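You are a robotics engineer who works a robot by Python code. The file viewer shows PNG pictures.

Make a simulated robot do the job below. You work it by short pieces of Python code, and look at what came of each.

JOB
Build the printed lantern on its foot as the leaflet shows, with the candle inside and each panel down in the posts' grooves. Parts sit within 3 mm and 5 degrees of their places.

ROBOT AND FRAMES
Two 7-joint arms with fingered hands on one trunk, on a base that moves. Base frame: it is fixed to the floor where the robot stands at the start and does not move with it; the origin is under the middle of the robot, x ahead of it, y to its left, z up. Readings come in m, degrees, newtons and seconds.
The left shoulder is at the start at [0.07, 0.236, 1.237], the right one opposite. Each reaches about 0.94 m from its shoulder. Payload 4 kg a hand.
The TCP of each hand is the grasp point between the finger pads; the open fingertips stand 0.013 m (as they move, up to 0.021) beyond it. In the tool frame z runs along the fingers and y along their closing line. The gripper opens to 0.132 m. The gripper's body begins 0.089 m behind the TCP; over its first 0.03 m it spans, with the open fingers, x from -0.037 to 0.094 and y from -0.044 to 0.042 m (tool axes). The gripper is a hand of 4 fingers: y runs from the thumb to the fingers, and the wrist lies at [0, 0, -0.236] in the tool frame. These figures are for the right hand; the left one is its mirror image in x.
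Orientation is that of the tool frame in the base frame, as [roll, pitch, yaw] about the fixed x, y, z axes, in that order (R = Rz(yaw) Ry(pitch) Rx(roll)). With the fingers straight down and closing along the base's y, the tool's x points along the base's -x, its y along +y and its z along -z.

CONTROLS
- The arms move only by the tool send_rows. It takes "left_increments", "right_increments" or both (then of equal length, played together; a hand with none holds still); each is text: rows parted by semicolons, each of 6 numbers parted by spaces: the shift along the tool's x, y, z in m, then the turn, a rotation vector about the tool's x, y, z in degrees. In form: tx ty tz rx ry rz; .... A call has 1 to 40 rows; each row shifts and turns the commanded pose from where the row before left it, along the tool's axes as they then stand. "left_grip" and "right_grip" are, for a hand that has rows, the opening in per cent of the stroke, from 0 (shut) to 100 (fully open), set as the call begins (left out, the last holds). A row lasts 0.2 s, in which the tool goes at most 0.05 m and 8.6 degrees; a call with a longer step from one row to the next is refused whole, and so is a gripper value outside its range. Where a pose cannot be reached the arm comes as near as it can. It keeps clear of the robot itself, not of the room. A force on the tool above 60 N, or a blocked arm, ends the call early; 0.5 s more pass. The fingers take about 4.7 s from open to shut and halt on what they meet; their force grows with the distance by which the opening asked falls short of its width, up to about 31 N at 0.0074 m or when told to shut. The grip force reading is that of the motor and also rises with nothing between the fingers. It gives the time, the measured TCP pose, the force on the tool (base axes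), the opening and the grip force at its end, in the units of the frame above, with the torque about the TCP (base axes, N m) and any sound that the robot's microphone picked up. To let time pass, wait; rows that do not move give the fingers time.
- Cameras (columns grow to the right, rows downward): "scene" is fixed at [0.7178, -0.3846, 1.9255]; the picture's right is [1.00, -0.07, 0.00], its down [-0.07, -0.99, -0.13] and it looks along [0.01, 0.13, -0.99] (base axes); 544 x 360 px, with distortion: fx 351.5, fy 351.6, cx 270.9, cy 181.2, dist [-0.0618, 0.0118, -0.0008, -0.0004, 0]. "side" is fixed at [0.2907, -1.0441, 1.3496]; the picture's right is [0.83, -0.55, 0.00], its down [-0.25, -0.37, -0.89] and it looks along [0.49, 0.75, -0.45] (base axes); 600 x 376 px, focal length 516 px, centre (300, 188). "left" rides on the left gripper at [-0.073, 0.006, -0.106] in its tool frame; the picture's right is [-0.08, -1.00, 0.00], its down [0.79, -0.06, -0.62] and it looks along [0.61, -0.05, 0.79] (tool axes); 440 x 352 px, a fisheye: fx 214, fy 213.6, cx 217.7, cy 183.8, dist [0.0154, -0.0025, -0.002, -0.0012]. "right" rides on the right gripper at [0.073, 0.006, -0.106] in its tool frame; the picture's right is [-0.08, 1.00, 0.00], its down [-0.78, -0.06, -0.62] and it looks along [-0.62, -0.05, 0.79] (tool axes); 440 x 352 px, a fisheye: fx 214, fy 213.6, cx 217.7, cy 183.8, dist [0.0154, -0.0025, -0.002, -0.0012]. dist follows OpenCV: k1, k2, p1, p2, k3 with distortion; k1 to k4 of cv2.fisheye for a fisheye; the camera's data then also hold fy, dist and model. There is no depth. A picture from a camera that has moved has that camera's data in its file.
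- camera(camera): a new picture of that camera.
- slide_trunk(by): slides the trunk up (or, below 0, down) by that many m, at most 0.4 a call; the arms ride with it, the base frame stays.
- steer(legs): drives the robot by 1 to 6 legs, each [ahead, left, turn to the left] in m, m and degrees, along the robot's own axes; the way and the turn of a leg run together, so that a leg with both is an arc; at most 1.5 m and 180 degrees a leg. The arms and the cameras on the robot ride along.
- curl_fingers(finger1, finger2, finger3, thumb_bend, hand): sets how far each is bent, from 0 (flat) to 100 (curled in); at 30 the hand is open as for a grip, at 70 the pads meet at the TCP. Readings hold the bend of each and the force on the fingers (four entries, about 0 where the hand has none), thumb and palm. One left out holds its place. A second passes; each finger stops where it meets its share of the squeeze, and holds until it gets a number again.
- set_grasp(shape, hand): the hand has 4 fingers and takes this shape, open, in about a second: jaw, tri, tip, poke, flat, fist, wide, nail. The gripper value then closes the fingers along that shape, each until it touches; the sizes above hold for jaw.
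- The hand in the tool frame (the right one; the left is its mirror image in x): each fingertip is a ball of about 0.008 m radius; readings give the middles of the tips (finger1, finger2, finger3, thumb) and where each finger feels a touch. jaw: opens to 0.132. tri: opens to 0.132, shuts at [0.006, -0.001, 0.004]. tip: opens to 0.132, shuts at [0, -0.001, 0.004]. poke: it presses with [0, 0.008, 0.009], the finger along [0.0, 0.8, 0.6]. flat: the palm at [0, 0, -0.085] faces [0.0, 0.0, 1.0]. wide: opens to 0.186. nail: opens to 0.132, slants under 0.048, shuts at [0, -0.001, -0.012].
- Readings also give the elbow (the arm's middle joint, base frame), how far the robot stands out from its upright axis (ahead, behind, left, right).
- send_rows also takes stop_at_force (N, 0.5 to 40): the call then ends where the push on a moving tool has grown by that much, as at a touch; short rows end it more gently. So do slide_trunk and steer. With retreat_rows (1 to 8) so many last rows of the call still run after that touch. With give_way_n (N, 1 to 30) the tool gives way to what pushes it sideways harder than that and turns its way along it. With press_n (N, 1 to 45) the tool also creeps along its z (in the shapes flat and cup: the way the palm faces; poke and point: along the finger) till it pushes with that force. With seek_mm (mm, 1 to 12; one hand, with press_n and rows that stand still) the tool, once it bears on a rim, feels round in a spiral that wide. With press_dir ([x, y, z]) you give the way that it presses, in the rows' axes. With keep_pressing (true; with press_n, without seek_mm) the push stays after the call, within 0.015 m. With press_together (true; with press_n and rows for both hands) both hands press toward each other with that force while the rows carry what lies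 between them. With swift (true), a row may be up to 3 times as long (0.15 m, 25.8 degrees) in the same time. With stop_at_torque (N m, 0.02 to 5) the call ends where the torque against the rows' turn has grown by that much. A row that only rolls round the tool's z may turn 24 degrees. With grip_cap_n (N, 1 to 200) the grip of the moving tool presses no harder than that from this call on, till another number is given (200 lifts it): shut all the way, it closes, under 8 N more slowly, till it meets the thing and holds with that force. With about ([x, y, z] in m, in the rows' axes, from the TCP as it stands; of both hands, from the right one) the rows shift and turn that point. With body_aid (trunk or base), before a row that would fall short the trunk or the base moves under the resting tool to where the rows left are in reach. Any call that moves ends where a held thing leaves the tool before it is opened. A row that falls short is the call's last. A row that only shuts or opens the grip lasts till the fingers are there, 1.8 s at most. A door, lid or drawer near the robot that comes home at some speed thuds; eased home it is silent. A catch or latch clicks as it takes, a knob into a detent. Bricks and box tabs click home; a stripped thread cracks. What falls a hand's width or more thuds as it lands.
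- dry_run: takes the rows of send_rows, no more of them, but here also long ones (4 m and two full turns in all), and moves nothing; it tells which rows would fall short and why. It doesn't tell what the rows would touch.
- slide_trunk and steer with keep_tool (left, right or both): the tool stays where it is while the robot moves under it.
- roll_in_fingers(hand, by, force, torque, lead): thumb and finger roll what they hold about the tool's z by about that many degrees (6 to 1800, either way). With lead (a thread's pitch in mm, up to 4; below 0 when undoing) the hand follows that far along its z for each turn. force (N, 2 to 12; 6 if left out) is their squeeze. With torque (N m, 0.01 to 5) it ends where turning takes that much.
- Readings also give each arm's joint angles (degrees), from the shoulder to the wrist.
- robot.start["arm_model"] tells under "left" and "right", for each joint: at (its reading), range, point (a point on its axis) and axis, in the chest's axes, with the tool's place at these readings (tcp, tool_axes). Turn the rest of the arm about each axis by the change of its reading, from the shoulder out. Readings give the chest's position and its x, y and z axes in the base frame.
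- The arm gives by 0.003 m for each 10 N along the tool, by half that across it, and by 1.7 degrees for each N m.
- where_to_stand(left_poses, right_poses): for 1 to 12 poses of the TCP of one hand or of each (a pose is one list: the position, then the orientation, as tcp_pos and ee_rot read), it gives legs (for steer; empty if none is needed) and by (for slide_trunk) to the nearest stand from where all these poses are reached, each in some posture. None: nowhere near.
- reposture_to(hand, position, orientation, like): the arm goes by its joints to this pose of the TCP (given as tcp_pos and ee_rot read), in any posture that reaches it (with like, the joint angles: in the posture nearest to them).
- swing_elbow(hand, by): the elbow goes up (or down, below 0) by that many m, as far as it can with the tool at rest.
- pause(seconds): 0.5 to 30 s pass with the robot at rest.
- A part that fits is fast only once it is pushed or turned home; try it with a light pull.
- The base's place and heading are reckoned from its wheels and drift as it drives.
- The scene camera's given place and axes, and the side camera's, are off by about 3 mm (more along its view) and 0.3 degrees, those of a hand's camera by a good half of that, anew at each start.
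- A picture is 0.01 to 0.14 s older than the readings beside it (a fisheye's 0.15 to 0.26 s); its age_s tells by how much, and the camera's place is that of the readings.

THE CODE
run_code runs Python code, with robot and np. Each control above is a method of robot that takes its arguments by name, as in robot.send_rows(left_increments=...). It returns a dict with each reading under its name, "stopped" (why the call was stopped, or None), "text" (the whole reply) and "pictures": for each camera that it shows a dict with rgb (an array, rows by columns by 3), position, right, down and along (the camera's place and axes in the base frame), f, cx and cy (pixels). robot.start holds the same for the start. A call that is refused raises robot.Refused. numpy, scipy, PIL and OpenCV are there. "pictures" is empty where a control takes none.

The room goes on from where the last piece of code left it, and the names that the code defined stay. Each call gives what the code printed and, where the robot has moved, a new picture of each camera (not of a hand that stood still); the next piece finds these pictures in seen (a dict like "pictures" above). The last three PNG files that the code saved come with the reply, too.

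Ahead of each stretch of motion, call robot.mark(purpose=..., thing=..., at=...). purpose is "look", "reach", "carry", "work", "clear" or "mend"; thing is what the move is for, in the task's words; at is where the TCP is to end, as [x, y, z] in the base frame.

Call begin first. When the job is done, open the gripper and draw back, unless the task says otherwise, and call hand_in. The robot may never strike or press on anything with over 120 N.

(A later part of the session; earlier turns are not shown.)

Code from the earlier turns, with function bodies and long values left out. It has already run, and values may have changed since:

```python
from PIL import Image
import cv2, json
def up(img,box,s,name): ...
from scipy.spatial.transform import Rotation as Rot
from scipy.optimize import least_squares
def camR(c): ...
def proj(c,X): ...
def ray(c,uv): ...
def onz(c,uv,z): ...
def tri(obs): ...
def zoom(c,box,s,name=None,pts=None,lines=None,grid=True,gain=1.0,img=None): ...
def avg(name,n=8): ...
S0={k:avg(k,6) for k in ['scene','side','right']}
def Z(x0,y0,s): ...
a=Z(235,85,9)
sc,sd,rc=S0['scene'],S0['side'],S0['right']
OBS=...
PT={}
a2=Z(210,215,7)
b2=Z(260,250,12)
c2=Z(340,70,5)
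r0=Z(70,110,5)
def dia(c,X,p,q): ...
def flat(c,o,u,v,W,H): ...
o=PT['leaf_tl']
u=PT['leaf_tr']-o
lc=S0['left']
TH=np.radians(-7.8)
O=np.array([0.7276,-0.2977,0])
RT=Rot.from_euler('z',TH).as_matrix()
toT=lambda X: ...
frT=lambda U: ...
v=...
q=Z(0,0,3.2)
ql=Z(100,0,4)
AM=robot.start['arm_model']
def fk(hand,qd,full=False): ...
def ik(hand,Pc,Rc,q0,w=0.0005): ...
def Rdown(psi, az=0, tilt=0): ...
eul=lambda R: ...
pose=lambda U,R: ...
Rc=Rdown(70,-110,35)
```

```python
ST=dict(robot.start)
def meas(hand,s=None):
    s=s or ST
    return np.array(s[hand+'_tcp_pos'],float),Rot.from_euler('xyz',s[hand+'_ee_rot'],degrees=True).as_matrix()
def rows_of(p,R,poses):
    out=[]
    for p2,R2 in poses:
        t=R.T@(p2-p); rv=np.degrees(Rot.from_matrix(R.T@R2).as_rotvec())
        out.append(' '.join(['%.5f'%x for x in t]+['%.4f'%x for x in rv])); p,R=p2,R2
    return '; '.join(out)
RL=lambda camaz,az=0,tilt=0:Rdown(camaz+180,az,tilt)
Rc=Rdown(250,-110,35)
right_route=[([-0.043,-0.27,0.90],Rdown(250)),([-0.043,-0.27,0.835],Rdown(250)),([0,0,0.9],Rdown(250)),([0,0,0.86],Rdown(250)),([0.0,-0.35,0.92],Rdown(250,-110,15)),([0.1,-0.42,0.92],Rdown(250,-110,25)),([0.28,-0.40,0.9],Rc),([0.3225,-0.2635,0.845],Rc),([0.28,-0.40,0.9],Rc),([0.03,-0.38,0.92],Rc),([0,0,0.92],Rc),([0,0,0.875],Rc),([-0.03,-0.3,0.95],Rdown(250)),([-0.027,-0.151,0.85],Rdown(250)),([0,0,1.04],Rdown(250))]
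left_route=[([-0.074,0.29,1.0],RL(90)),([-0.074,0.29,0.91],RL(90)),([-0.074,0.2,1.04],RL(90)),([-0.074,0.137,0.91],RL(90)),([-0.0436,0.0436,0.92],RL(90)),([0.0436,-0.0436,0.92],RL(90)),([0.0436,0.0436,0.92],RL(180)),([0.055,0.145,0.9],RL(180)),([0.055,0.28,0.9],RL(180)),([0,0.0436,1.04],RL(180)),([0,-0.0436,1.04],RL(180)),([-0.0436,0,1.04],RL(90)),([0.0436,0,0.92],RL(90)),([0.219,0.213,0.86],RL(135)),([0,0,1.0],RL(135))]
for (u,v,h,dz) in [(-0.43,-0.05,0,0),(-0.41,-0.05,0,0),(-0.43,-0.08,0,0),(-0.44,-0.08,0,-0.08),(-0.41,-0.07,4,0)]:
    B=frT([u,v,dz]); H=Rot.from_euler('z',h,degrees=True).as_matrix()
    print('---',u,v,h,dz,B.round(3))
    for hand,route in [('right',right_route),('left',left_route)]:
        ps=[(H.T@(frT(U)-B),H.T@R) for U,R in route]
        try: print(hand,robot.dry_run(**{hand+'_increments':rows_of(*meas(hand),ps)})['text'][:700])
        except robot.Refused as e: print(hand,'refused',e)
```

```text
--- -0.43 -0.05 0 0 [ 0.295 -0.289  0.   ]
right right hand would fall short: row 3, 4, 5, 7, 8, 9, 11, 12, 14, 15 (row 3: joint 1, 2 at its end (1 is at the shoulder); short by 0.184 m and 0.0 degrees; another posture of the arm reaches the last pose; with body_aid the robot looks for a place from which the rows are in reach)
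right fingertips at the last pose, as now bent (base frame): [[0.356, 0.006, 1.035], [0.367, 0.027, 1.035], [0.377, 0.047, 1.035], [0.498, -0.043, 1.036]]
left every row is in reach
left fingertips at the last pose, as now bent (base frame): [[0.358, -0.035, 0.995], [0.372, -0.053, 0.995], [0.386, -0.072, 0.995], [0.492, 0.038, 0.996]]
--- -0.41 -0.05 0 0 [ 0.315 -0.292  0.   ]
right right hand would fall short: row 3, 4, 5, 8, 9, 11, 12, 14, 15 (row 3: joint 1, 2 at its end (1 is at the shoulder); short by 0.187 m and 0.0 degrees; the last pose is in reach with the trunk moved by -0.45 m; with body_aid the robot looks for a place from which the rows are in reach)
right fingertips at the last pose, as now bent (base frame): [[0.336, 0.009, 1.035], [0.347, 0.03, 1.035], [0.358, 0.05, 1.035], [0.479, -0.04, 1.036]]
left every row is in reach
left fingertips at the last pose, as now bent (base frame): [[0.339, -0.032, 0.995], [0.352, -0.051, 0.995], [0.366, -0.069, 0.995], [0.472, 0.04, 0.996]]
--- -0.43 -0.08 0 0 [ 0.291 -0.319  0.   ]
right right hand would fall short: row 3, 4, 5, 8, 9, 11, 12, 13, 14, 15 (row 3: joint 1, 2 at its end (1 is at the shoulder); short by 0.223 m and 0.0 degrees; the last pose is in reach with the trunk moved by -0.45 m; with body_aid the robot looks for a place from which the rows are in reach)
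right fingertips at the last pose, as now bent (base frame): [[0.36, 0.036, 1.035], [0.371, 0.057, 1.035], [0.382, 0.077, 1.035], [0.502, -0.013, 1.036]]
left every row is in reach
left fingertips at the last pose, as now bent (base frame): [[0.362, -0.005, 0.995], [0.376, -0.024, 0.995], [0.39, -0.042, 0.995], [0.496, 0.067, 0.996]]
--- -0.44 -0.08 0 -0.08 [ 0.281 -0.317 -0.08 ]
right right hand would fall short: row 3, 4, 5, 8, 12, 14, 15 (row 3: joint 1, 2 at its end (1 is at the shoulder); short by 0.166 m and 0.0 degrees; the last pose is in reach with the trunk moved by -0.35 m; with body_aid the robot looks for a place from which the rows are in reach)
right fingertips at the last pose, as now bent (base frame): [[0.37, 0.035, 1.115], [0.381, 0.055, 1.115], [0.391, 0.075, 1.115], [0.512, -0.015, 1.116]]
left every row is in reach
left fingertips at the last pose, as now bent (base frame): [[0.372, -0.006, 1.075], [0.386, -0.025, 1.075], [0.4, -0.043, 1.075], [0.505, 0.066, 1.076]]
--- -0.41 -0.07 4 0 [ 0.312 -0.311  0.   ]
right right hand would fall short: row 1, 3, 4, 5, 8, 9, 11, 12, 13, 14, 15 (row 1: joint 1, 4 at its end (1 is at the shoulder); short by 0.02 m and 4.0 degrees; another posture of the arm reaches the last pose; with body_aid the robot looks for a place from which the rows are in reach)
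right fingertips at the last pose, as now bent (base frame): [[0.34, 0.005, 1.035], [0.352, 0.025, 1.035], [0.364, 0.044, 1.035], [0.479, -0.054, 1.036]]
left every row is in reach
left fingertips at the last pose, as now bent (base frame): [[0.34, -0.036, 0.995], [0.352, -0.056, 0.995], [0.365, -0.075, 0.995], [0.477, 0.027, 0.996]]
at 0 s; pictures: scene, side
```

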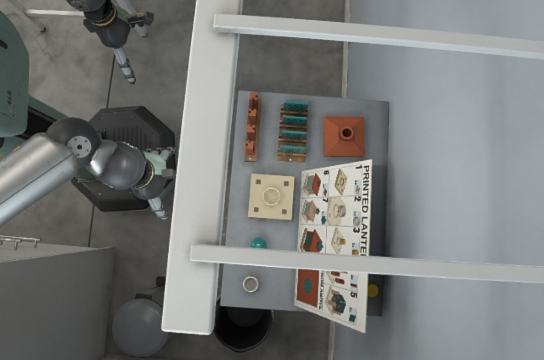

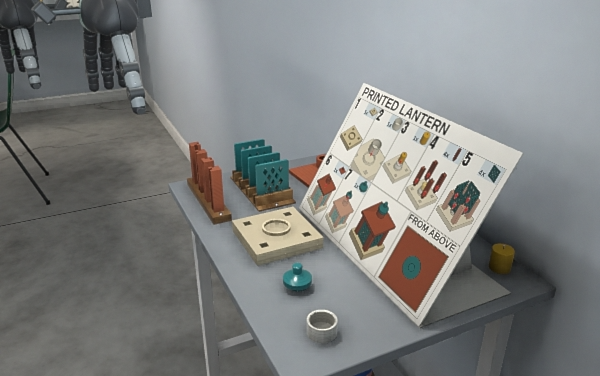

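```python
CH=np.array([0.0045,0,1.2361])
B=frT([-0.42,-0.05,0])
rng=np.random.default_rng(0)
def sols(hand,U,R,B,n=25):
    lo,hi=np.array(AM[hand]['range']).T; out=[]
    for i in range(n):
        q0=rng.uniform(lo,hi); q,e,ea=ik(hand,frT(U)-B-CH,R,q0)
        if e<1e-3 and ea<0.3:
            el=fk(hand,q,True)[2][3]+B+CH
            out.append((q,toT(el),min((q-lo).min(),(hi-q).min())))
    out.sort(key=lambda s:s[0][0]); return out
for U,R in [right_route[0],right_route[3],right_route[7],right_route[9],right_route[11]]:
    print(U)
    for q,el,m in sols('right',U,R,B,16): print('  ',q.round(0),el.round(2),round(m))
```

```text
[-0.043, -0.27, 0.9]
   [-48. 132.  30. 141. -54.  -1.  15.] [-0.09 -0.49  1.38] 3
   [-44. 136.  24. 141. -48.  -0.  16.] [-0.09 -0.47  1.4 ] 3
   [  96.   64. -103.  140.  -83.   -4.   14.] [-0.1  -0.54  1.25] 1
   [  96.   64. -103.  140.  -83.   -4.   14.] [-0.1  -0.54  1.25] 1
   [  96.   64. -103.  140.  -83.   -4.   14.] [-0.1  -0.54  1.25] 1
[0, 0, 0.86]
   [ 86.  14. -97. 106. -83.  -6.  30.] [ 0.03 -0.28  1.21] 1
   [ 86.  14. -97. 106. -83.  -6.  30.] [ 0.03 -0.28  1.21] 1
   [ 86.  14. -97. 106. -83.  -6.  30.] [ 0.03 -0.28  1.21] 1
   [  97.   11. -110.  108.  -70.    1.   34.] [ 0.03 -0.26  1.27] 14
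   [ 126.  -12. -146.  113.  -21.   15.   52.] [-0.05 -0.15  1.42] 1
[0.3225, -0.2635, 0.845]
   [ 70.   3.  61.  29.  83. -70.  94.] [ 0.02 -0.27  1.14] 1
   [ 77.  43. -90.  51. -55.  26. -50.] [-0.02 -0.45  1.17] 29
   [ 81.   7. 104.  29.  83. -28.  78.] [ 0.02 -0.3   1.18] 1
   [ 81.   7. 104.  29.  83. -28.  78.] [ 0.02 -0.3   1.18] 1
   [  84.   44. -107.   56.  -43.   33.  -38.] [-0.02 -0.45  1.2 ] 40
   [  86.   44. -111.   57.  -39.   34.  -35.] [-0.02 -0.45  1.21] 36
   [ 92.  14. 146.  43.  70.  12.  57.] [ 0.03 -0.32  1.22] 1
   [  98.   39. -146.   62.   -5.   40.   -8.] [-0.01 -0.44  1.25] 1
   [  98.   39. -146.   62.   -5.   40.   -8.] [-0.01 -0.44  1.25] 1
   [  98.   39. -146.   62.   -5.   40.   -8.] [-0.01 -0.44  1.25] 1
[0.03, -0.38, 0.92]
   [-37. 146. -42. 120.  39.  23. -13.] [-0.11 -0.46  1.44] 1
   [-34. 143. -41. 120.  34.  24. -14.] [-0.12 -0.47  1.45] 4
   [ 53. 102. -71. 120. -46.  21. -39.] [-0.3  -0.62  1.27] 24
   [ 66. 101. -81. 119. -49.  21. -40.] [-0.3  -0.62  1.26] 25
   [  96.  101. -106.  119.  -57.   19.  -42.] [-0.31 -0.62  1.22] 25
   [ 101.  101. -109.  119.  -58.   18.  -42.] [-0.31 -0.62  1.22] 25
   [114.  13. 121. 116.  83.  10.  -2.] [ 0.   -0.33  1.36] 1
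   [120.  16. 125. 117.  75.  13.  -3.] [-0.01 -0.35  1.38] 9
   [138.  29. 136. 120.  48.  21. -10.] [-0.08 -0.43  1.44] 11
[0, 0, 0.875]
   [ -12.  -22.  -15.  131.   18. -104. -162.] [-0.37 -0.14  0.92] 1
   [ 34.  33. -45. 127. -83. -37.  -0.] [-0.11 -0.41  1.  ] 1
   [ 34.  33. -45. 127. -83. -37.  -0.] [-0.11 -0.41  1.  ] 1
   [ 36.  34. -47. 128. -81. -37.  -0.] [-0.1  -0.42  1.01] 3
   [ 38.  35. -50. 128. -79. -36.   0.] [-0.1  -0.43  1.02] 5
   [ 50.  41. -66. 129. -66. -33.   3.] [-0.07 -0.45  1.07] 15
   [ 66.  44. -85. 129. -54. -30.   6.] [-0.04 -0.46  1.13] 15
   [ 78.  43. -99. 130. -45. -28.   9.] [-0.02 -0.45  1.18] 14
   [  85.   42. -108.  130.  -40.  -27.   11.] [-0.02 -0.44  1.21] 14
   [  96.   38. -121.  130.  -30.  -26.   14.] [-0.   -0.42  1.25] 14
   [ 108.   30. -136.  131.  -18.  -24.   18.] [ 0.   -0.39  1.31] 11
at 0 s; pictures: none, as the robot has not moved
```

```python
def sweep(hand,U,R,B,zs=(1.2,1.25,1.3,1.35,1.4)):
    lo,hi=np.array(AM[hand]['range']).T; Pc=frT(U)-B-CH
    for z in zs:
        def f(x):
            p,Rr,pts=fk(hand,x,True); return np.concatenate([(p-Pc)*10,Rot.from_matrix(Rr@R.T).as_rotvec(),[(pts[3][2]+CH[2]+B[2]-z)*3]])
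        r=least_squares(f,[95,45,-110,110,-60,10,0],x_scale=30); q=r.x
        print('   ',q.round(0),toT(fk(hand,q,True)[2][3]+B+CH).round(2),round(min((q-lo).min(),(hi-q).min())),round(r.cost,4))
B=frT([-0.435,-0.05,0])
for i in [0,1,3,7,9,14]:
    print('R',right_route[i][0]); sweep('right',*right_route[i],B,(1.25,1.3,1.35))
for i in [0,1,2,3,4,5,8,10,11,13]:
    print('L',left_route[i][0]); sweep('left',*left_route[i],B,(1.25,1.3,1.35))
q1,_,_=ik('right',frT([-0.043,-0.27,0.98])-B-CH,Rdown(250),np.array([110,60,-115,135,-70,10,20]))
q0=np.array(AM['right']['at']);print(q1.round(0))
for s in np.linspace(0,1,7):
    p,R,pts=fk('right',q0+(q1-q0)*s,True); print((p+CH).round(3),eul(R).round(0),(pts[3]+CH).round(2))
```

```text
R [-0.043, -0.27, 0.9]
    [  96.   63. -103.  137.  -83.   -3.   11.] [-0.11 -0.54  1.25] 1 0.0
    [ 113.   60. -124.  137.  -72.   -2.   12.] [-0.11 -0.53  1.3 ] 7 0.0
    [ 126.   53. -141.  138.  -61.   -0.   13.] [-0.1  -0.51  1.35] 6 0.0
R [-0.043, -0.27, 0.835]
    [  98.   59. -120.  132.  -70.  -12.    7.] [-0.09 -0.53  1.25] 12 0.0
    [ 112.   53. -139.  133.  -58.  -10.    9.] [-0.08 -0.5   1.3 ] 8 0.0
    [ 121.   43. -154.  133.  -45.   -8.   11.] [-0.07 -0.47  1.35] -7 0.0
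R [0, 0, 0.86]
    [  93.   12. -106.  105.  -74.   -0.   30.] [ 0.02 -0.27  1.25] 10 0.0
    [ 103.    9. -117.  107.  -63.    5.   34.] [ 0.01 -0.25  1.3 ] 21 0.0
    [ 112.    3. -129.  108.  -49.   10.   39.] [-0.01 -0.22  1.35] 18 0.0
R [0.3225, -0.2635, 0.845]
    [  98.   34. -155.   56.    7.   42.    3.] [-0.01 -0.41  1.25] -8 0.0
    [ 103.   27. -173.   60.   24.   34.   18.] [-0.01 -0.39  1.27] -26 0.0052
    [ 106.   25. -178.   65.   25.   28.   20.] [-0.   -0.37  1.29] -31 0.0234
R [0.03, -0.38, 0.92]
    [ 67.  99. -81. 117. -50.  21. -40.] [-0.3  -0.62  1.25] 27 0.0
    [ 23. 103. -46. 118. -37.  24. -36.] [-0.29 -0.61  1.3 ] 26 0.0
    [  2. 112. -34. 119. -23.  26. -31.] [-0.27 -0.6   1.35] 25 0.0
R [0, 0, 1.04]
    [  90.   11.  -68.  104. -111.    5.   30.] [ 0.02 -0.26  1.25] -27 0.0
    [  99.   14.  -80.  106. -100.   12.   30.] [ 0.01 -0.28  1.3 ] -16 0.0
    [109.  15. -91. 108. -88.  19.  31.] [-0.   -0.29  1.35] -4 0.0
L [-0.074, 0.29, 1.0]
    [  92.   61.  -75.  129. -102.   11.  -31.] [-0.24  0.51  1.25] -18 0.0
    [111.  62. -99. 130. -91.  14. -31.] [-0.26  0.51  1.3 ] -7 0.0
    [ 128.   59. -121.  131.  -80.   16.  -30.] [-0.27  0.5   1.35] 4 0.0
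L [-0.074, 0.29, 0.91]
    [ 96.  62. -99. 128. -85.  -1. -32.] [-0.25  0.51  1.25] -1 0.0
    [ 113.   59. -121.  129.  -74.    2.  -31.] [-0.25  0.5   1.3 ] 10 0.0
    [ 126.   53. -139.  129.  -63.    5.  -29.] [-0.24  0.48  1.35] 8 0.0
L [-0.074, 0.2, 1.04]
    [  90.   44.  -64.  131. -110.   17.  -14.] [-0.16  0.45  1.25] -26 0.0
    [103.  47. -80. 132. -99.  20. -14.] [-0.18  0.46  1.3 ] -15 0.0
    [117.  47. -97. 133. -87.  22. -13.] [-0.2   0.46  1.35] -3 0.0
L [-0.074, 0.137, 0.91]
    [ 93.  36. -96. 130. -85.  -1.  -5.] [-0.13  0.41  1.25] -1 0.0
    [ 104.   34. -109.  130.  -74.    2.   -3.] [-0.13  0.4   1.3 ] 10 0.0
    [ 114.   30. -121.  131.  -63.    4.   -2.] [-0.13  0.38  1.35] 13 0.0
L [-0.0436, 0.0436, 0.92]
    [ 92.  19. -93. 118. -87.   1.   1.] [-0.07  0.32  1.25] -3 0.0
    [ 102.   18. -104.  119.  -76.    5.    2.] [-0.08  0.32  1.3 ] 8 0.0
    [ 111.   15. -114.  120.  -64.    9.    5.] [-0.08  0.3   1.35] 20 0.0
L [0.0436, -0.0436, 0.92]
    [ 92.   2. -94.  88. -87.   3. -12.] [-0.05  0.22  1.25] -3 0.0
    [ 102.    1. -106.   91.  -75.   12.   -8.] [-0.05  0.22  1.3 ] 9 0.0
    [ 111.   -2. -118.   94.  -60.   20.   -2.] [-0.07  0.2   1.35] 21 0.0
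L [0.055, 0.28, 0.9]
    [  94.   45. -100.   99.  -83.    2.   45.] [-0.16  0.45  1.25] 1 0.0
    [ 106.   43. -119.  101.  -71.    9.   49.] [-0.16  0.44  1.3 ] 13 0.0
    [ 117.   37. -136.  103.  -57.   15.   54.] [-0.16  0.42  1.35] 11 0.0
L [0, -0.0436, 1.04]
    [  90.    0.  -68.   94. -112.    2.   86.] [-0.05  0.21  1.25] -28 0.0
    [  99.    3.  -79.   97. -100.   11.   86.] [-0.06  0.23  1.3 ] -16 0.0
    [109.   4. -90. 100. -88.  19.  88.] [-0.07  0.23  1.35] -4 0.0
L [-0.0436, 0, 1.04]
    [  90.    8.  -68.  111. -111.    8.    4.] [-0.06  0.26  1.25] -27 0.0
    [ 99.  11. -78. 113. -99.  14.   4.] [-0.06  0.28  1.3 ] -15 0.0
    [109.  13. -88. 115. -88.  19.   5.] [-0.08  0.28  1.35] -4 0.0
L [0.219, 0.213, 0.86]
    [  95.    9. -125.   47.  -67.   26.  -11.] [-0.06  0.27  1.25] 17 0.0
    [ 105.    4. -152.   59.  -39.   41.   14.] [-0.06  0.25  1.3 ] -5 0.0
    [ 111.   -6. -178.   67.   -0.   42.   43.] [-0.06  0.2   1.33] -31 0.002
[ 121.   62. -113.  140.  -82.   13.   14.]
[ 0.485 -0.274  1.136] [-180.    0.  180.] [ 0.22 -0.42  1.49]
[ 0.437 -0.417  1.15 ] [177.   7. 168.] [ 0.11 -0.49  1.47]
[ 0.384 -0.456  1.095] [168.   7. 165.] [ 0.04 -0.55  1.39]
[ 0.37  -0.402  1.028] [159.   7. 174.] [ 0.04 -0.58  1.3 ]
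[ 0.371 -0.311  0.991] [ 156.    9. -166.] [ 0.1  -0.58  1.24]
[ 0.363 -0.253  0.978] [ 165.   10. -141.] [ 0.19 -0.56  1.25]
[ 0.359 -0.271  0.98 ] [-180.   -0. -118.] [ 0.24 -0.53  1.32]
at 0 s; pictures: none, as the robot has not moved
```

```python
from scipy.spatial.transform import Slerp
def path(start,wps,v=0.04,w=7.0,blend=0.04,n=None):
    Pn=np.array([start[0]]+[x[0] for x in wps]); Rn=Rot.from_matrix([start[1]]+[x[1] for x in wps]); m=len(Pn)
    sl=Slerp(np.arange(m),Rn); L=np.maximum(np.linalg.norm(np.diff(Pn,axis=0),axis=1),1e-9)
    ts=np.linspace(0,m-1,200*(m-1)+1); lin=lambda t:np.array([np.interp(t,np.arange(m),Pn[:,k]) for k in range(3)]).T
    X=lin(ts)
    for i in range(1,m-1):
        r=min(blend,0.5*L[i-1],0.5*L[i]); t0=i-r/L[i-1]; t1=i+r/L[i]; k=(ts>t0)&(ts<t1)
        if r<=0 or not k.any(): continue
        s=np.where(ts[k]<i,0.5*(ts[k]-t0)/(i-t0),0.5+0.5*(ts[k]-i)/(t1-i))[:,None]
        X[k]=(1-s)**2*lin(t0)+2*s*(1-s)*Pn[i]+s*s*lin(t1)
    Rs=sl(ts); da=np.degrees((Rs[:-1].inv()*Rs[1:]).magnitude()); dp=np.linalg.norm(np.diff(X,axis=0),axis=1)
    S=np.concatenate([[0],np.cumsum(np.maximum(np.maximum(dp/v,da/w),1e-9))])
    prof=lambda n:np.minimum(1,np.minimum((np.arange(n)+0.7)/2.5,(n-np.arange(n)-0.4)/3))
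    if n is None:
        n=1
        while prof(n).sum()<S[-1]: n+=1
    c=np.cumsum(prof(n)); c=c/c[-1]*S[-1]; tt=np.clip(np.interp(c,S,ts),0,m-1)
    return [(np.array([np.interp(t,ts,X[:,k]) for k in range(3)]),sl(t).as_matrix()) for t in tt]
def upd(r):
    ST.update({k:v for k,v in r.items() if k!='pictures'}); return r
def rep(hand):
    p,R=meas(hand); Rt=RT.T@R
    print(hand,'T',toT(p).round(4),'psi %.1f'%(np.degrees(np.arctan2(Rt[1,0],Rt[0,0]))%360),'z',Rt[:,2].round(3),'F',ST[hand+'_ft_force'],'w',ST[hand+'_width'],'g',ST[hand+'_grasp_force'],'ff',ST[hand+'_finger forces'])
    print('  tips',ST[hand+'_fingertips'],'bend',ST[hand+'_bend']); print('  q',ST[hand+'_joint angles'],'elbow',toT(ST[hand+'_elbow']).round(2),'stopped',ST['stopped'],'t',ST['t'])
KNOWN=set(robot.start.keys())
def go(hand,wps,grip=None,v=0.04,w=7.0,blend=0.04,hold=0,dry=False,n=None,**kw):
    ps=path(meas(hand),[(frT(U),R) for U,R in wps],v,w,blend,n); ps+= [ps[-1]]*hold
    rows=rows_of(*meas(hand),ps)
    t=robot.dry_run(**{hand+'_increments':rows})['text']
    if dry or not t.startswith('every row'):
        print(len(ps),t); 
        if dry: return
        raise RuntimeError('short')
    a={hand+'_increments':rows}; a.update(kw)
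    if grip is not None: a[hand+'_grip']=float(grip/0.132*100)
    r=upd(robot.send_rows(**a)); rep(hand); ex={k:v for k,v in r.items() if k not in KNOWN}
    if ex: print('  extra',ex)
    return r
VIEWS=[]
def snap(name,n=3):
    c=avg(name,n); c['name']=name
    if name in('left','right'): c['tcp']=meas(name); c['tips']=np.array(ST[name+'_fingertips'])
    VIEWS.append(c); return c
for k in('left','right'): S0[k]['tcp']=meas(k); S0[k]['tips']=np.array(ST[k+'_fingertips']); S0[k]['name']=k
B=frT([-0.435,-0.05,0])
tgt=frT([-0.043,-0.27,0.93])-B
q1,_,_=ik('right',tgt-CH,Rdown(250),np.array([114,60,-120,137,-74,3,12])); print(q1.round(0))
robot.mark(purpose='reach',thing='candle cup',at=[float(x) for x in frT([-0.043,-0.27,0.93])])
r=upd(robot.reposture_to(hand='right',position=[float(x) for x in tgt],orientation=[float(x) for x in eul(Rdown(250))],like=[float(x) for x in q1]))
print(r['text'])
for hand,route in [('right',right_route),('left',left_route)]:
    ps=[(frT(U)-B,R) for U,R in route]
    print(hand,robot.dry_run(**{hand+'_increments':rows_of(*meas(hand),ps)})['text'][:700])
```

```text
[ 116.   61. -120.  139.  -76.    3.   13.]
t: 6.4
left_tcp_pos: [0.4057, 0.0691, 1.101]
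left_ee_rot: [179.8, -0.1, 179.9]
left_ft_force: [-0.4, 0.0, -0.3]
left_wrist_torque: [-0.01, -0.01, -0.03]
left_width: 0.1319
left_grasp_force: 0.1
left_shape: jaw
left_bend: [30.0, 30.0, 30.0, 30.0]
left_finger forces: [0.0, 0.0, 0.0, 0.0, 0.0, 0.1]
left_fingertips: [[-0.0229, 0.0743, 0.0053], [0.0, 0.0737, 0.0044], [0.0227, 0.0733, 0.0051], [0.0003, -0.076, 0.0041]]
left_joint angles: [135.1, 23.6, -107.4, 121.3, -69.3, 35.8, -82.0]
left_elbow: [0.3103, 0.348, 1.4643]
right_tcp_pos: [0.3582, -0.2712, 0.9304]
right_ee_rot: [180.0, 0.2, -118.0]
right_ft_force: [-0.6, 0.3, -0.8]
right_wrist_torque: [0.0, -0.01, -0.01]
right_width: 0.132
right_grasp_force: 0.1
right_shape: jaw
right_bend: [30.0, 30.0, 30.0, 30.0]
right_finger forces: [0.0, 0.0, 0.0, 0.0, 0.1, 0.1]
right_fingertips: [[0.0234, 0.0736, 0.0052], [0.0005, 0.074, 0.0048], [-0.0224, 0.0745, 0.0053], [-0.0005, -0.0746, 0.0043]]
right_joint angles: [114.4, 61.3, -117.0, 139.6, -77.7, 3.3, 13.9]
right_elbow: [0.2524, -0.5266, 1.3062]
trunk travel left (down, up): [-0.716, 0.224]
robot x, y, heading: [-0.002, 0.0013, 0.1]
stands out: [0.505, 0.288, 0.416, 0.602]
chest position: [0.0043, -0.0004, 1.2364]
chest axes: [[1.0, 0.0, -0.0029], [0.0, 1.0, 0.0008], [0.0029, -0.0008, 1.0]]
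right right hand would fall short: row 3, 4 (row 3: the arm would meet the other arm; short by 0.052 m and 0.0 degrees; another posture of the arm reaches the last pose; with body_aid the robot looks for a place from which the rows are in reach)
right fingertips at the last pose, as now bent (base frame): [[0.361, 0.005, 1.034], [0.372, 0.025, 1.034], [0.382, 0.046, 1.034], [0.504, -0.044, 1.035]]
left every row is in reach
left fingertips at the last pose, as now bent (base frame): [[0.363, -0.035, 0.996], [0.377, -0.054, 0.996], [0.391, -0.072, 0.996], [0.497, 0.037, 0.997]]
at 6 s; pictures: scene, right, side
```

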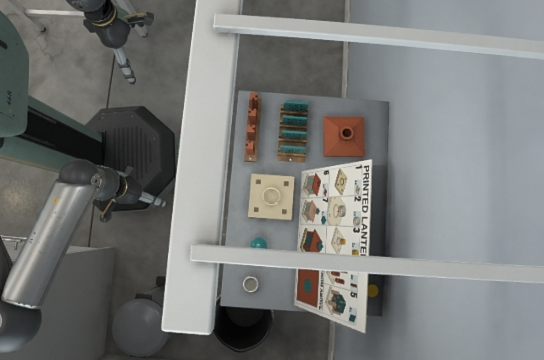

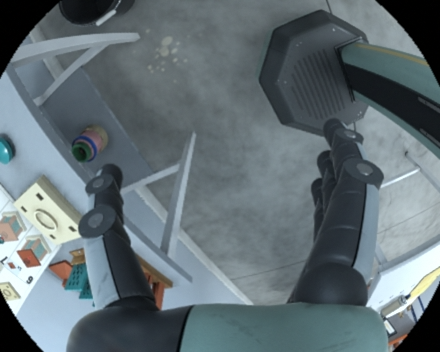

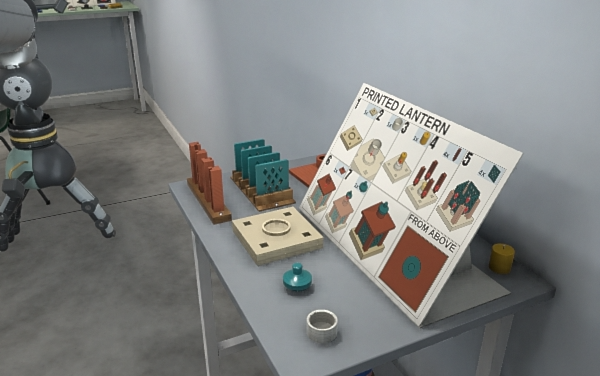

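```python
vR1=snap('right')
robot.mark(purpose='reach',thing='posts',at=[float(x) for x in frT([-0.074,0.21,1.0])])
r=go('left',[(toT(frT([-0.074,0.21,1.0])-B),RL(90))],grip=0.06)
print(ST['left_elbow'],toT(np.array(ST['left_elbow'])+B))
vL1=snap('left')
for hand,route in [('right',right_route),('left',left_route)]:
    ps=[(frT(U)-B,R) for U,R in route]
    print(hand,robot.dry_run(**{hand+'_increments':rows_of(*meas(hand),ps)})['text'][:300])
```

```text
left T [-0.4035  0.4569  1.    ] psi 270.1 z [ 0.002  0.    -1.   ] F [-0.8, 0.1, -0.2] w 0.0598 g 0.0 ff [0.1, 0.0, 0.0, 0.0, 0.1, 0.0]
  tips [[-0.023, 0.0379, 0.0045], [-0.0003, 0.0372, 0.0053], [0.0227, 0.0381, 0.0054], [0.0002, -0.0397, 0.0025]] bend [52.0, 52.0, 52.0, 52.0]
  q [126.4, 47.0, -116.6, 135.2, -73.6, 17.5, -12.7] elbow [-0.54  0.7   1.38] stopped None t 10.8
  extra {"left joints allow a turn about the tool's z of": [160.0, -180.0]}
[0.284, 0.4728, 1.3801] [-0.21779394  0.4569688   1.3801    ]
right every row is in reach
right fingertips at the last pose, as now bent (base frame): [[0.361, 0.005, 1.034], [0.372, 0.025, 1.034], [0.382, 0.045, 1.034], [0.504, -0.044, 1.035]]
left every row is in reach
left fingertips at the last pose, as now bent (base frame): [[0.395, -0.015, 0.995], [0.408, -0.033, 0.995], [0.422, -0.051, 0.995], [0.47, 0.014, 0.997]]
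at 11 s; pictures: scene, left, side
```

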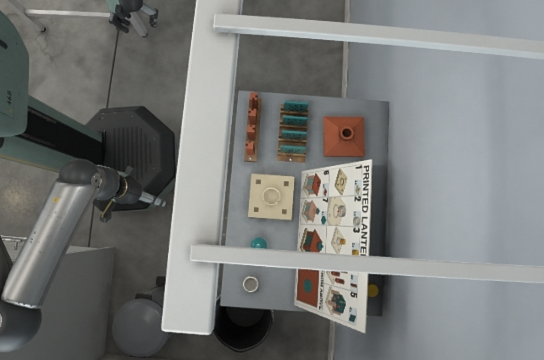

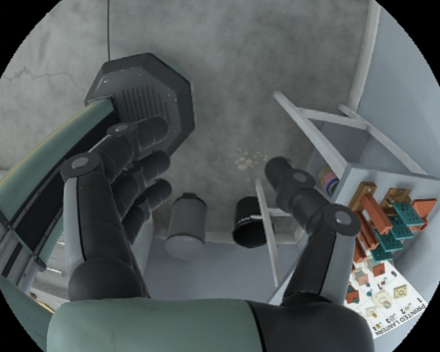

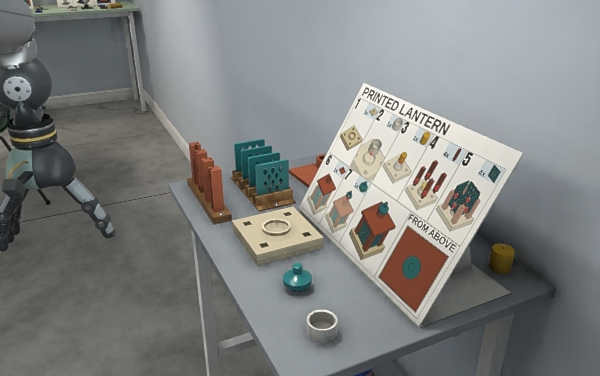

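```python
robot.mark(purpose='reach',thing='candle cup',at=[float(x) for x in frT([-0.043,-0.27,0.93])])
r=upd(robot.steer(legs=[[float(B[0]),float(B[1]),0.0]]))
print(r['stopped'],r['robot x, y, heading']); rep('left'); rep('right')
V1={k:snap(k) for k in ['left','right','side','scene']}
zoom(V1['left'],(0,0,440,352),3,'a.png'); zoom(V1['right'],(0,0,440,352),3,'b.png')
```

```text
None [0.2928, -0.2959, 0.2]
left T [-0.0717  0.2043  0.9993] psi 270.3 z [-0.002 -0.    -1.   ] F [0.0, -0.6, -0.4] w 0.0598 g 0.2 ff [0.0, 0.0, 0.0, 0.1, 0.1, 0.0]
  tips [[-0.023, 0.0379, 0.0045], [-0.0003, 0.0372, 0.0053], [0.0227, 0.0381, 0.0054], [0.0002, -0.0397, 0.0025]] bend [52.0, 52.0, 52.0, 52.0]
  q [126.3, 47.0, -116.7, 135.1, -73.6, 17.5, -12.7] elbow [-0.22  0.45  1.38] stopped None t 13.8
right T [-0.0375 -0.2748  0.9302] psi 250.0 z [-0.002  0.004 -1.   ] F [-0.3, 0.3, -0.5] w 0.132 g 0.0 ff [0.0, 0.1, 0.0, 0.0, 0.1, 0.1]
  tips [[0.0234, 0.0736, 0.0052], [0.0005, 0.074, 0.0048], [-0.0224, 0.0745, 0.0053], [-0.0005, -0.0746, 0.0043]] bend [30.0, 30.0, 30.0, 30.0]
  q [114.4, 61.3, -117.0, 139.5, -77.7, 3.3, 13.8] elbow [-0.11 -0.54  1.3 ] stopped None t 13.8
at 14 s; pictures: scene, right, left, side, a.png, b.png
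```

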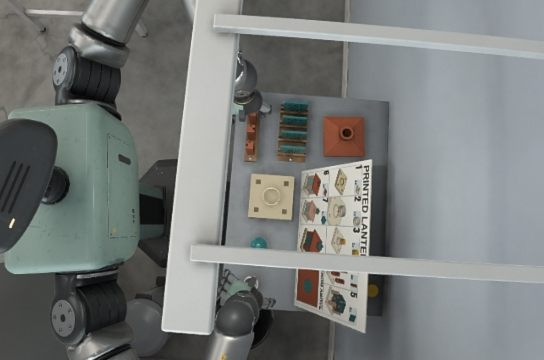

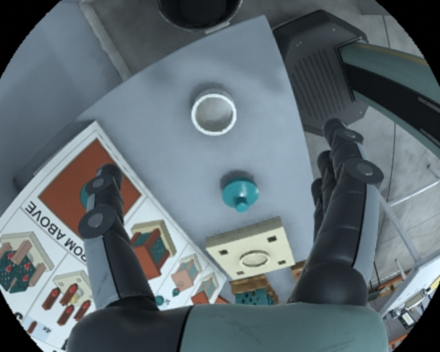

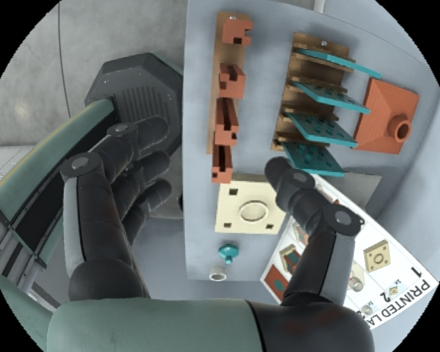

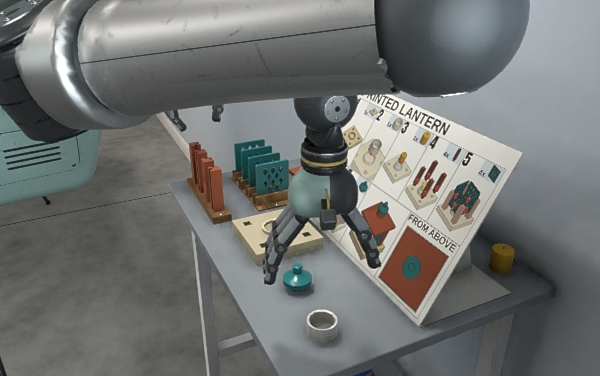

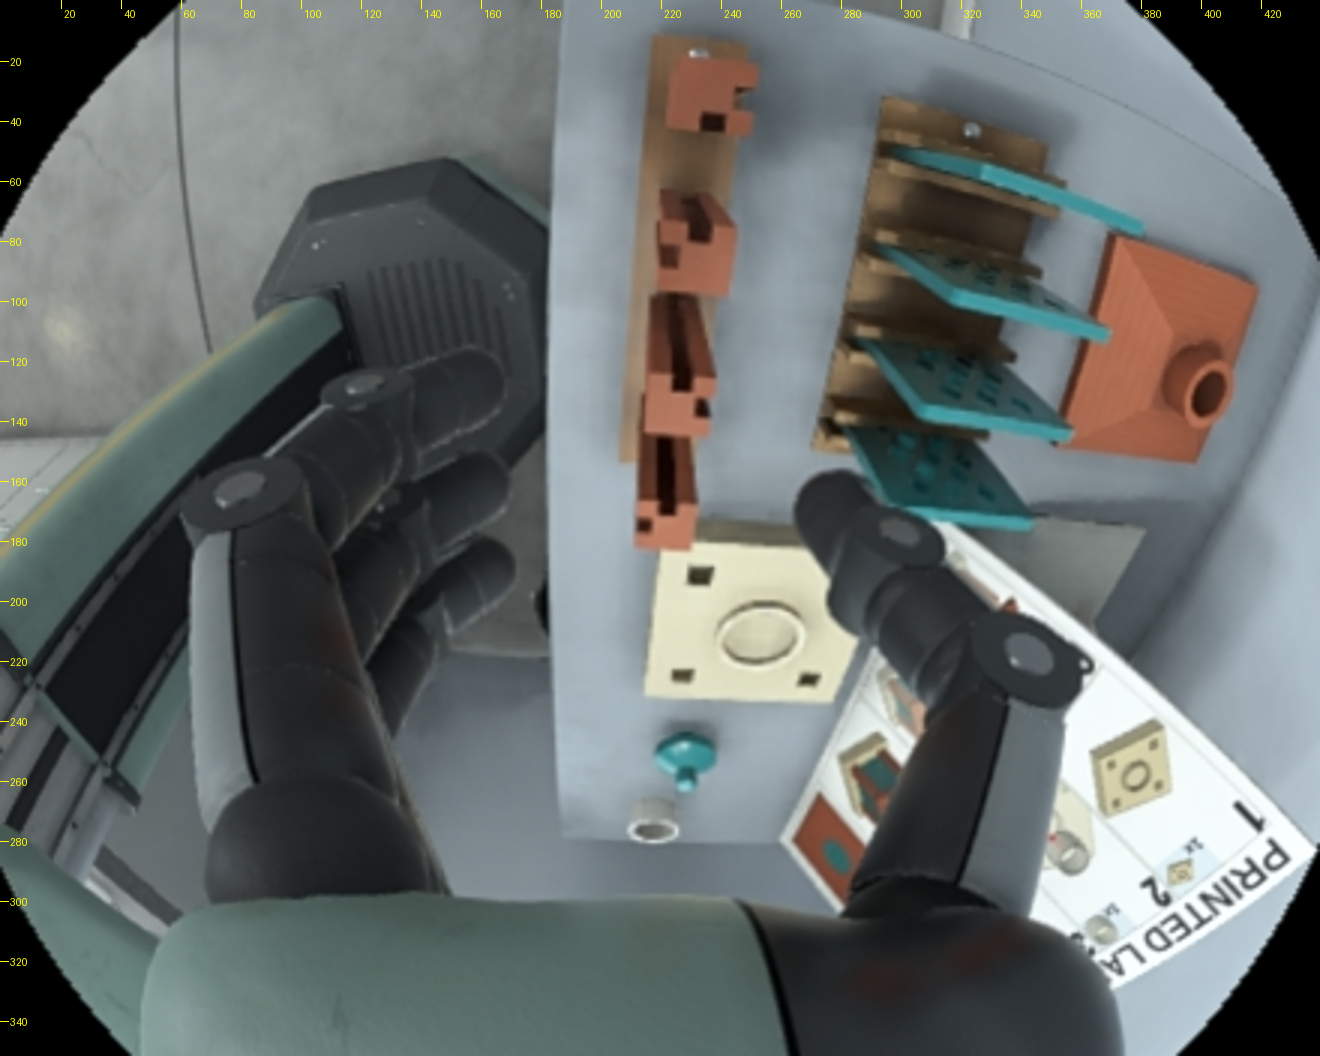

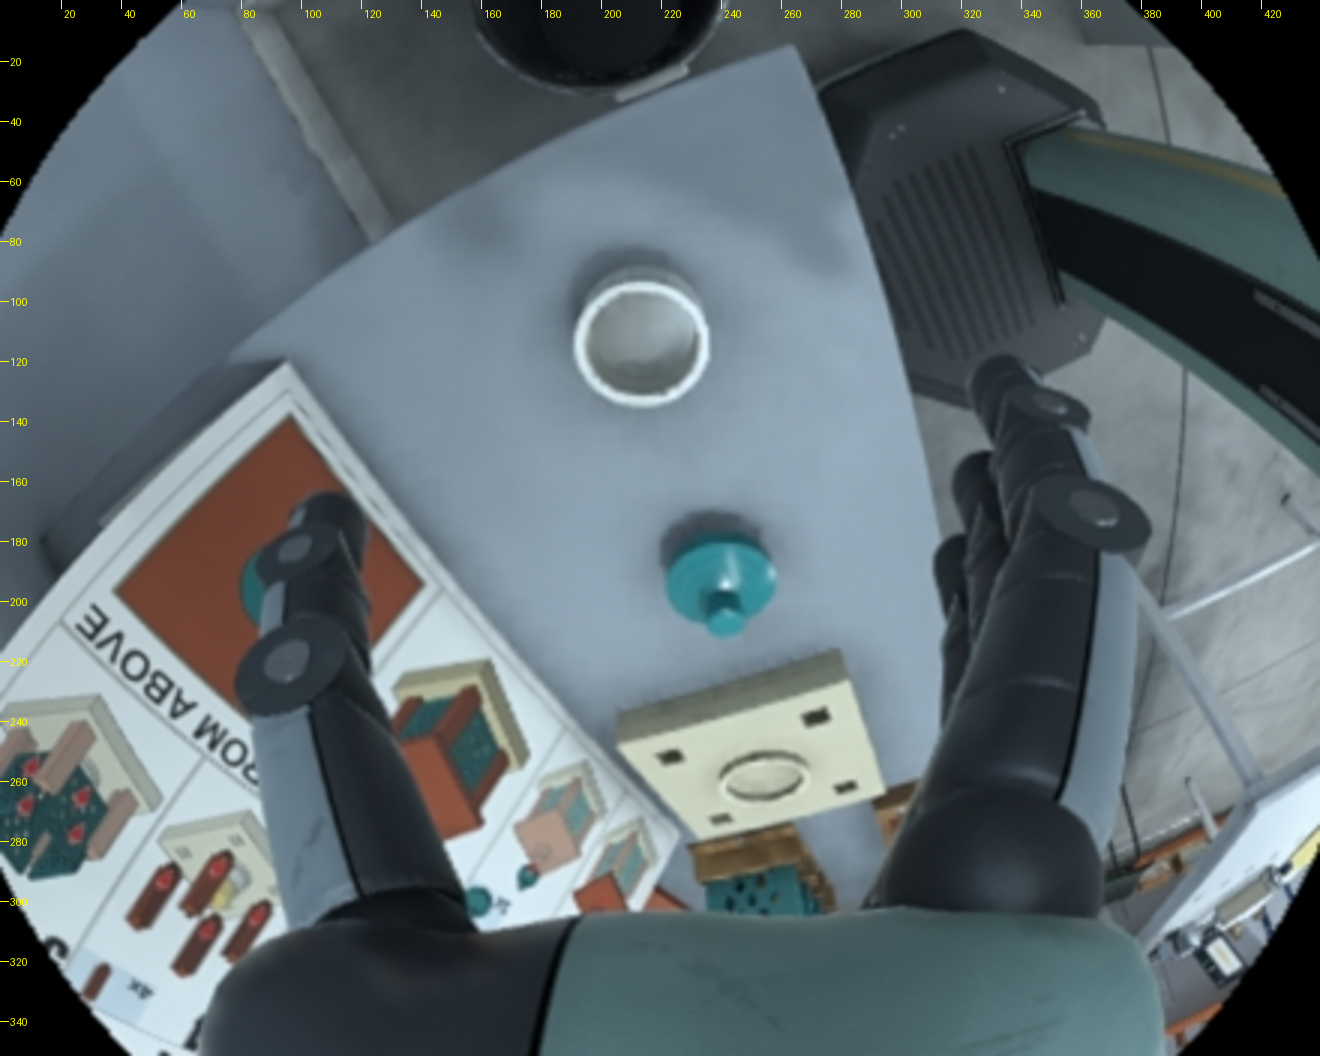

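```python
zoom(V1['left'],(195,5,275,190),8,'a.png',gain=1.15)
zoom(V1['left'],(195,160,305,290),10,'b.png')
zoom(V1['right'],(180,75,305,290),7,'c.png')
```

```text
at 14 s; pictures: a.png, b.png, c.png
```

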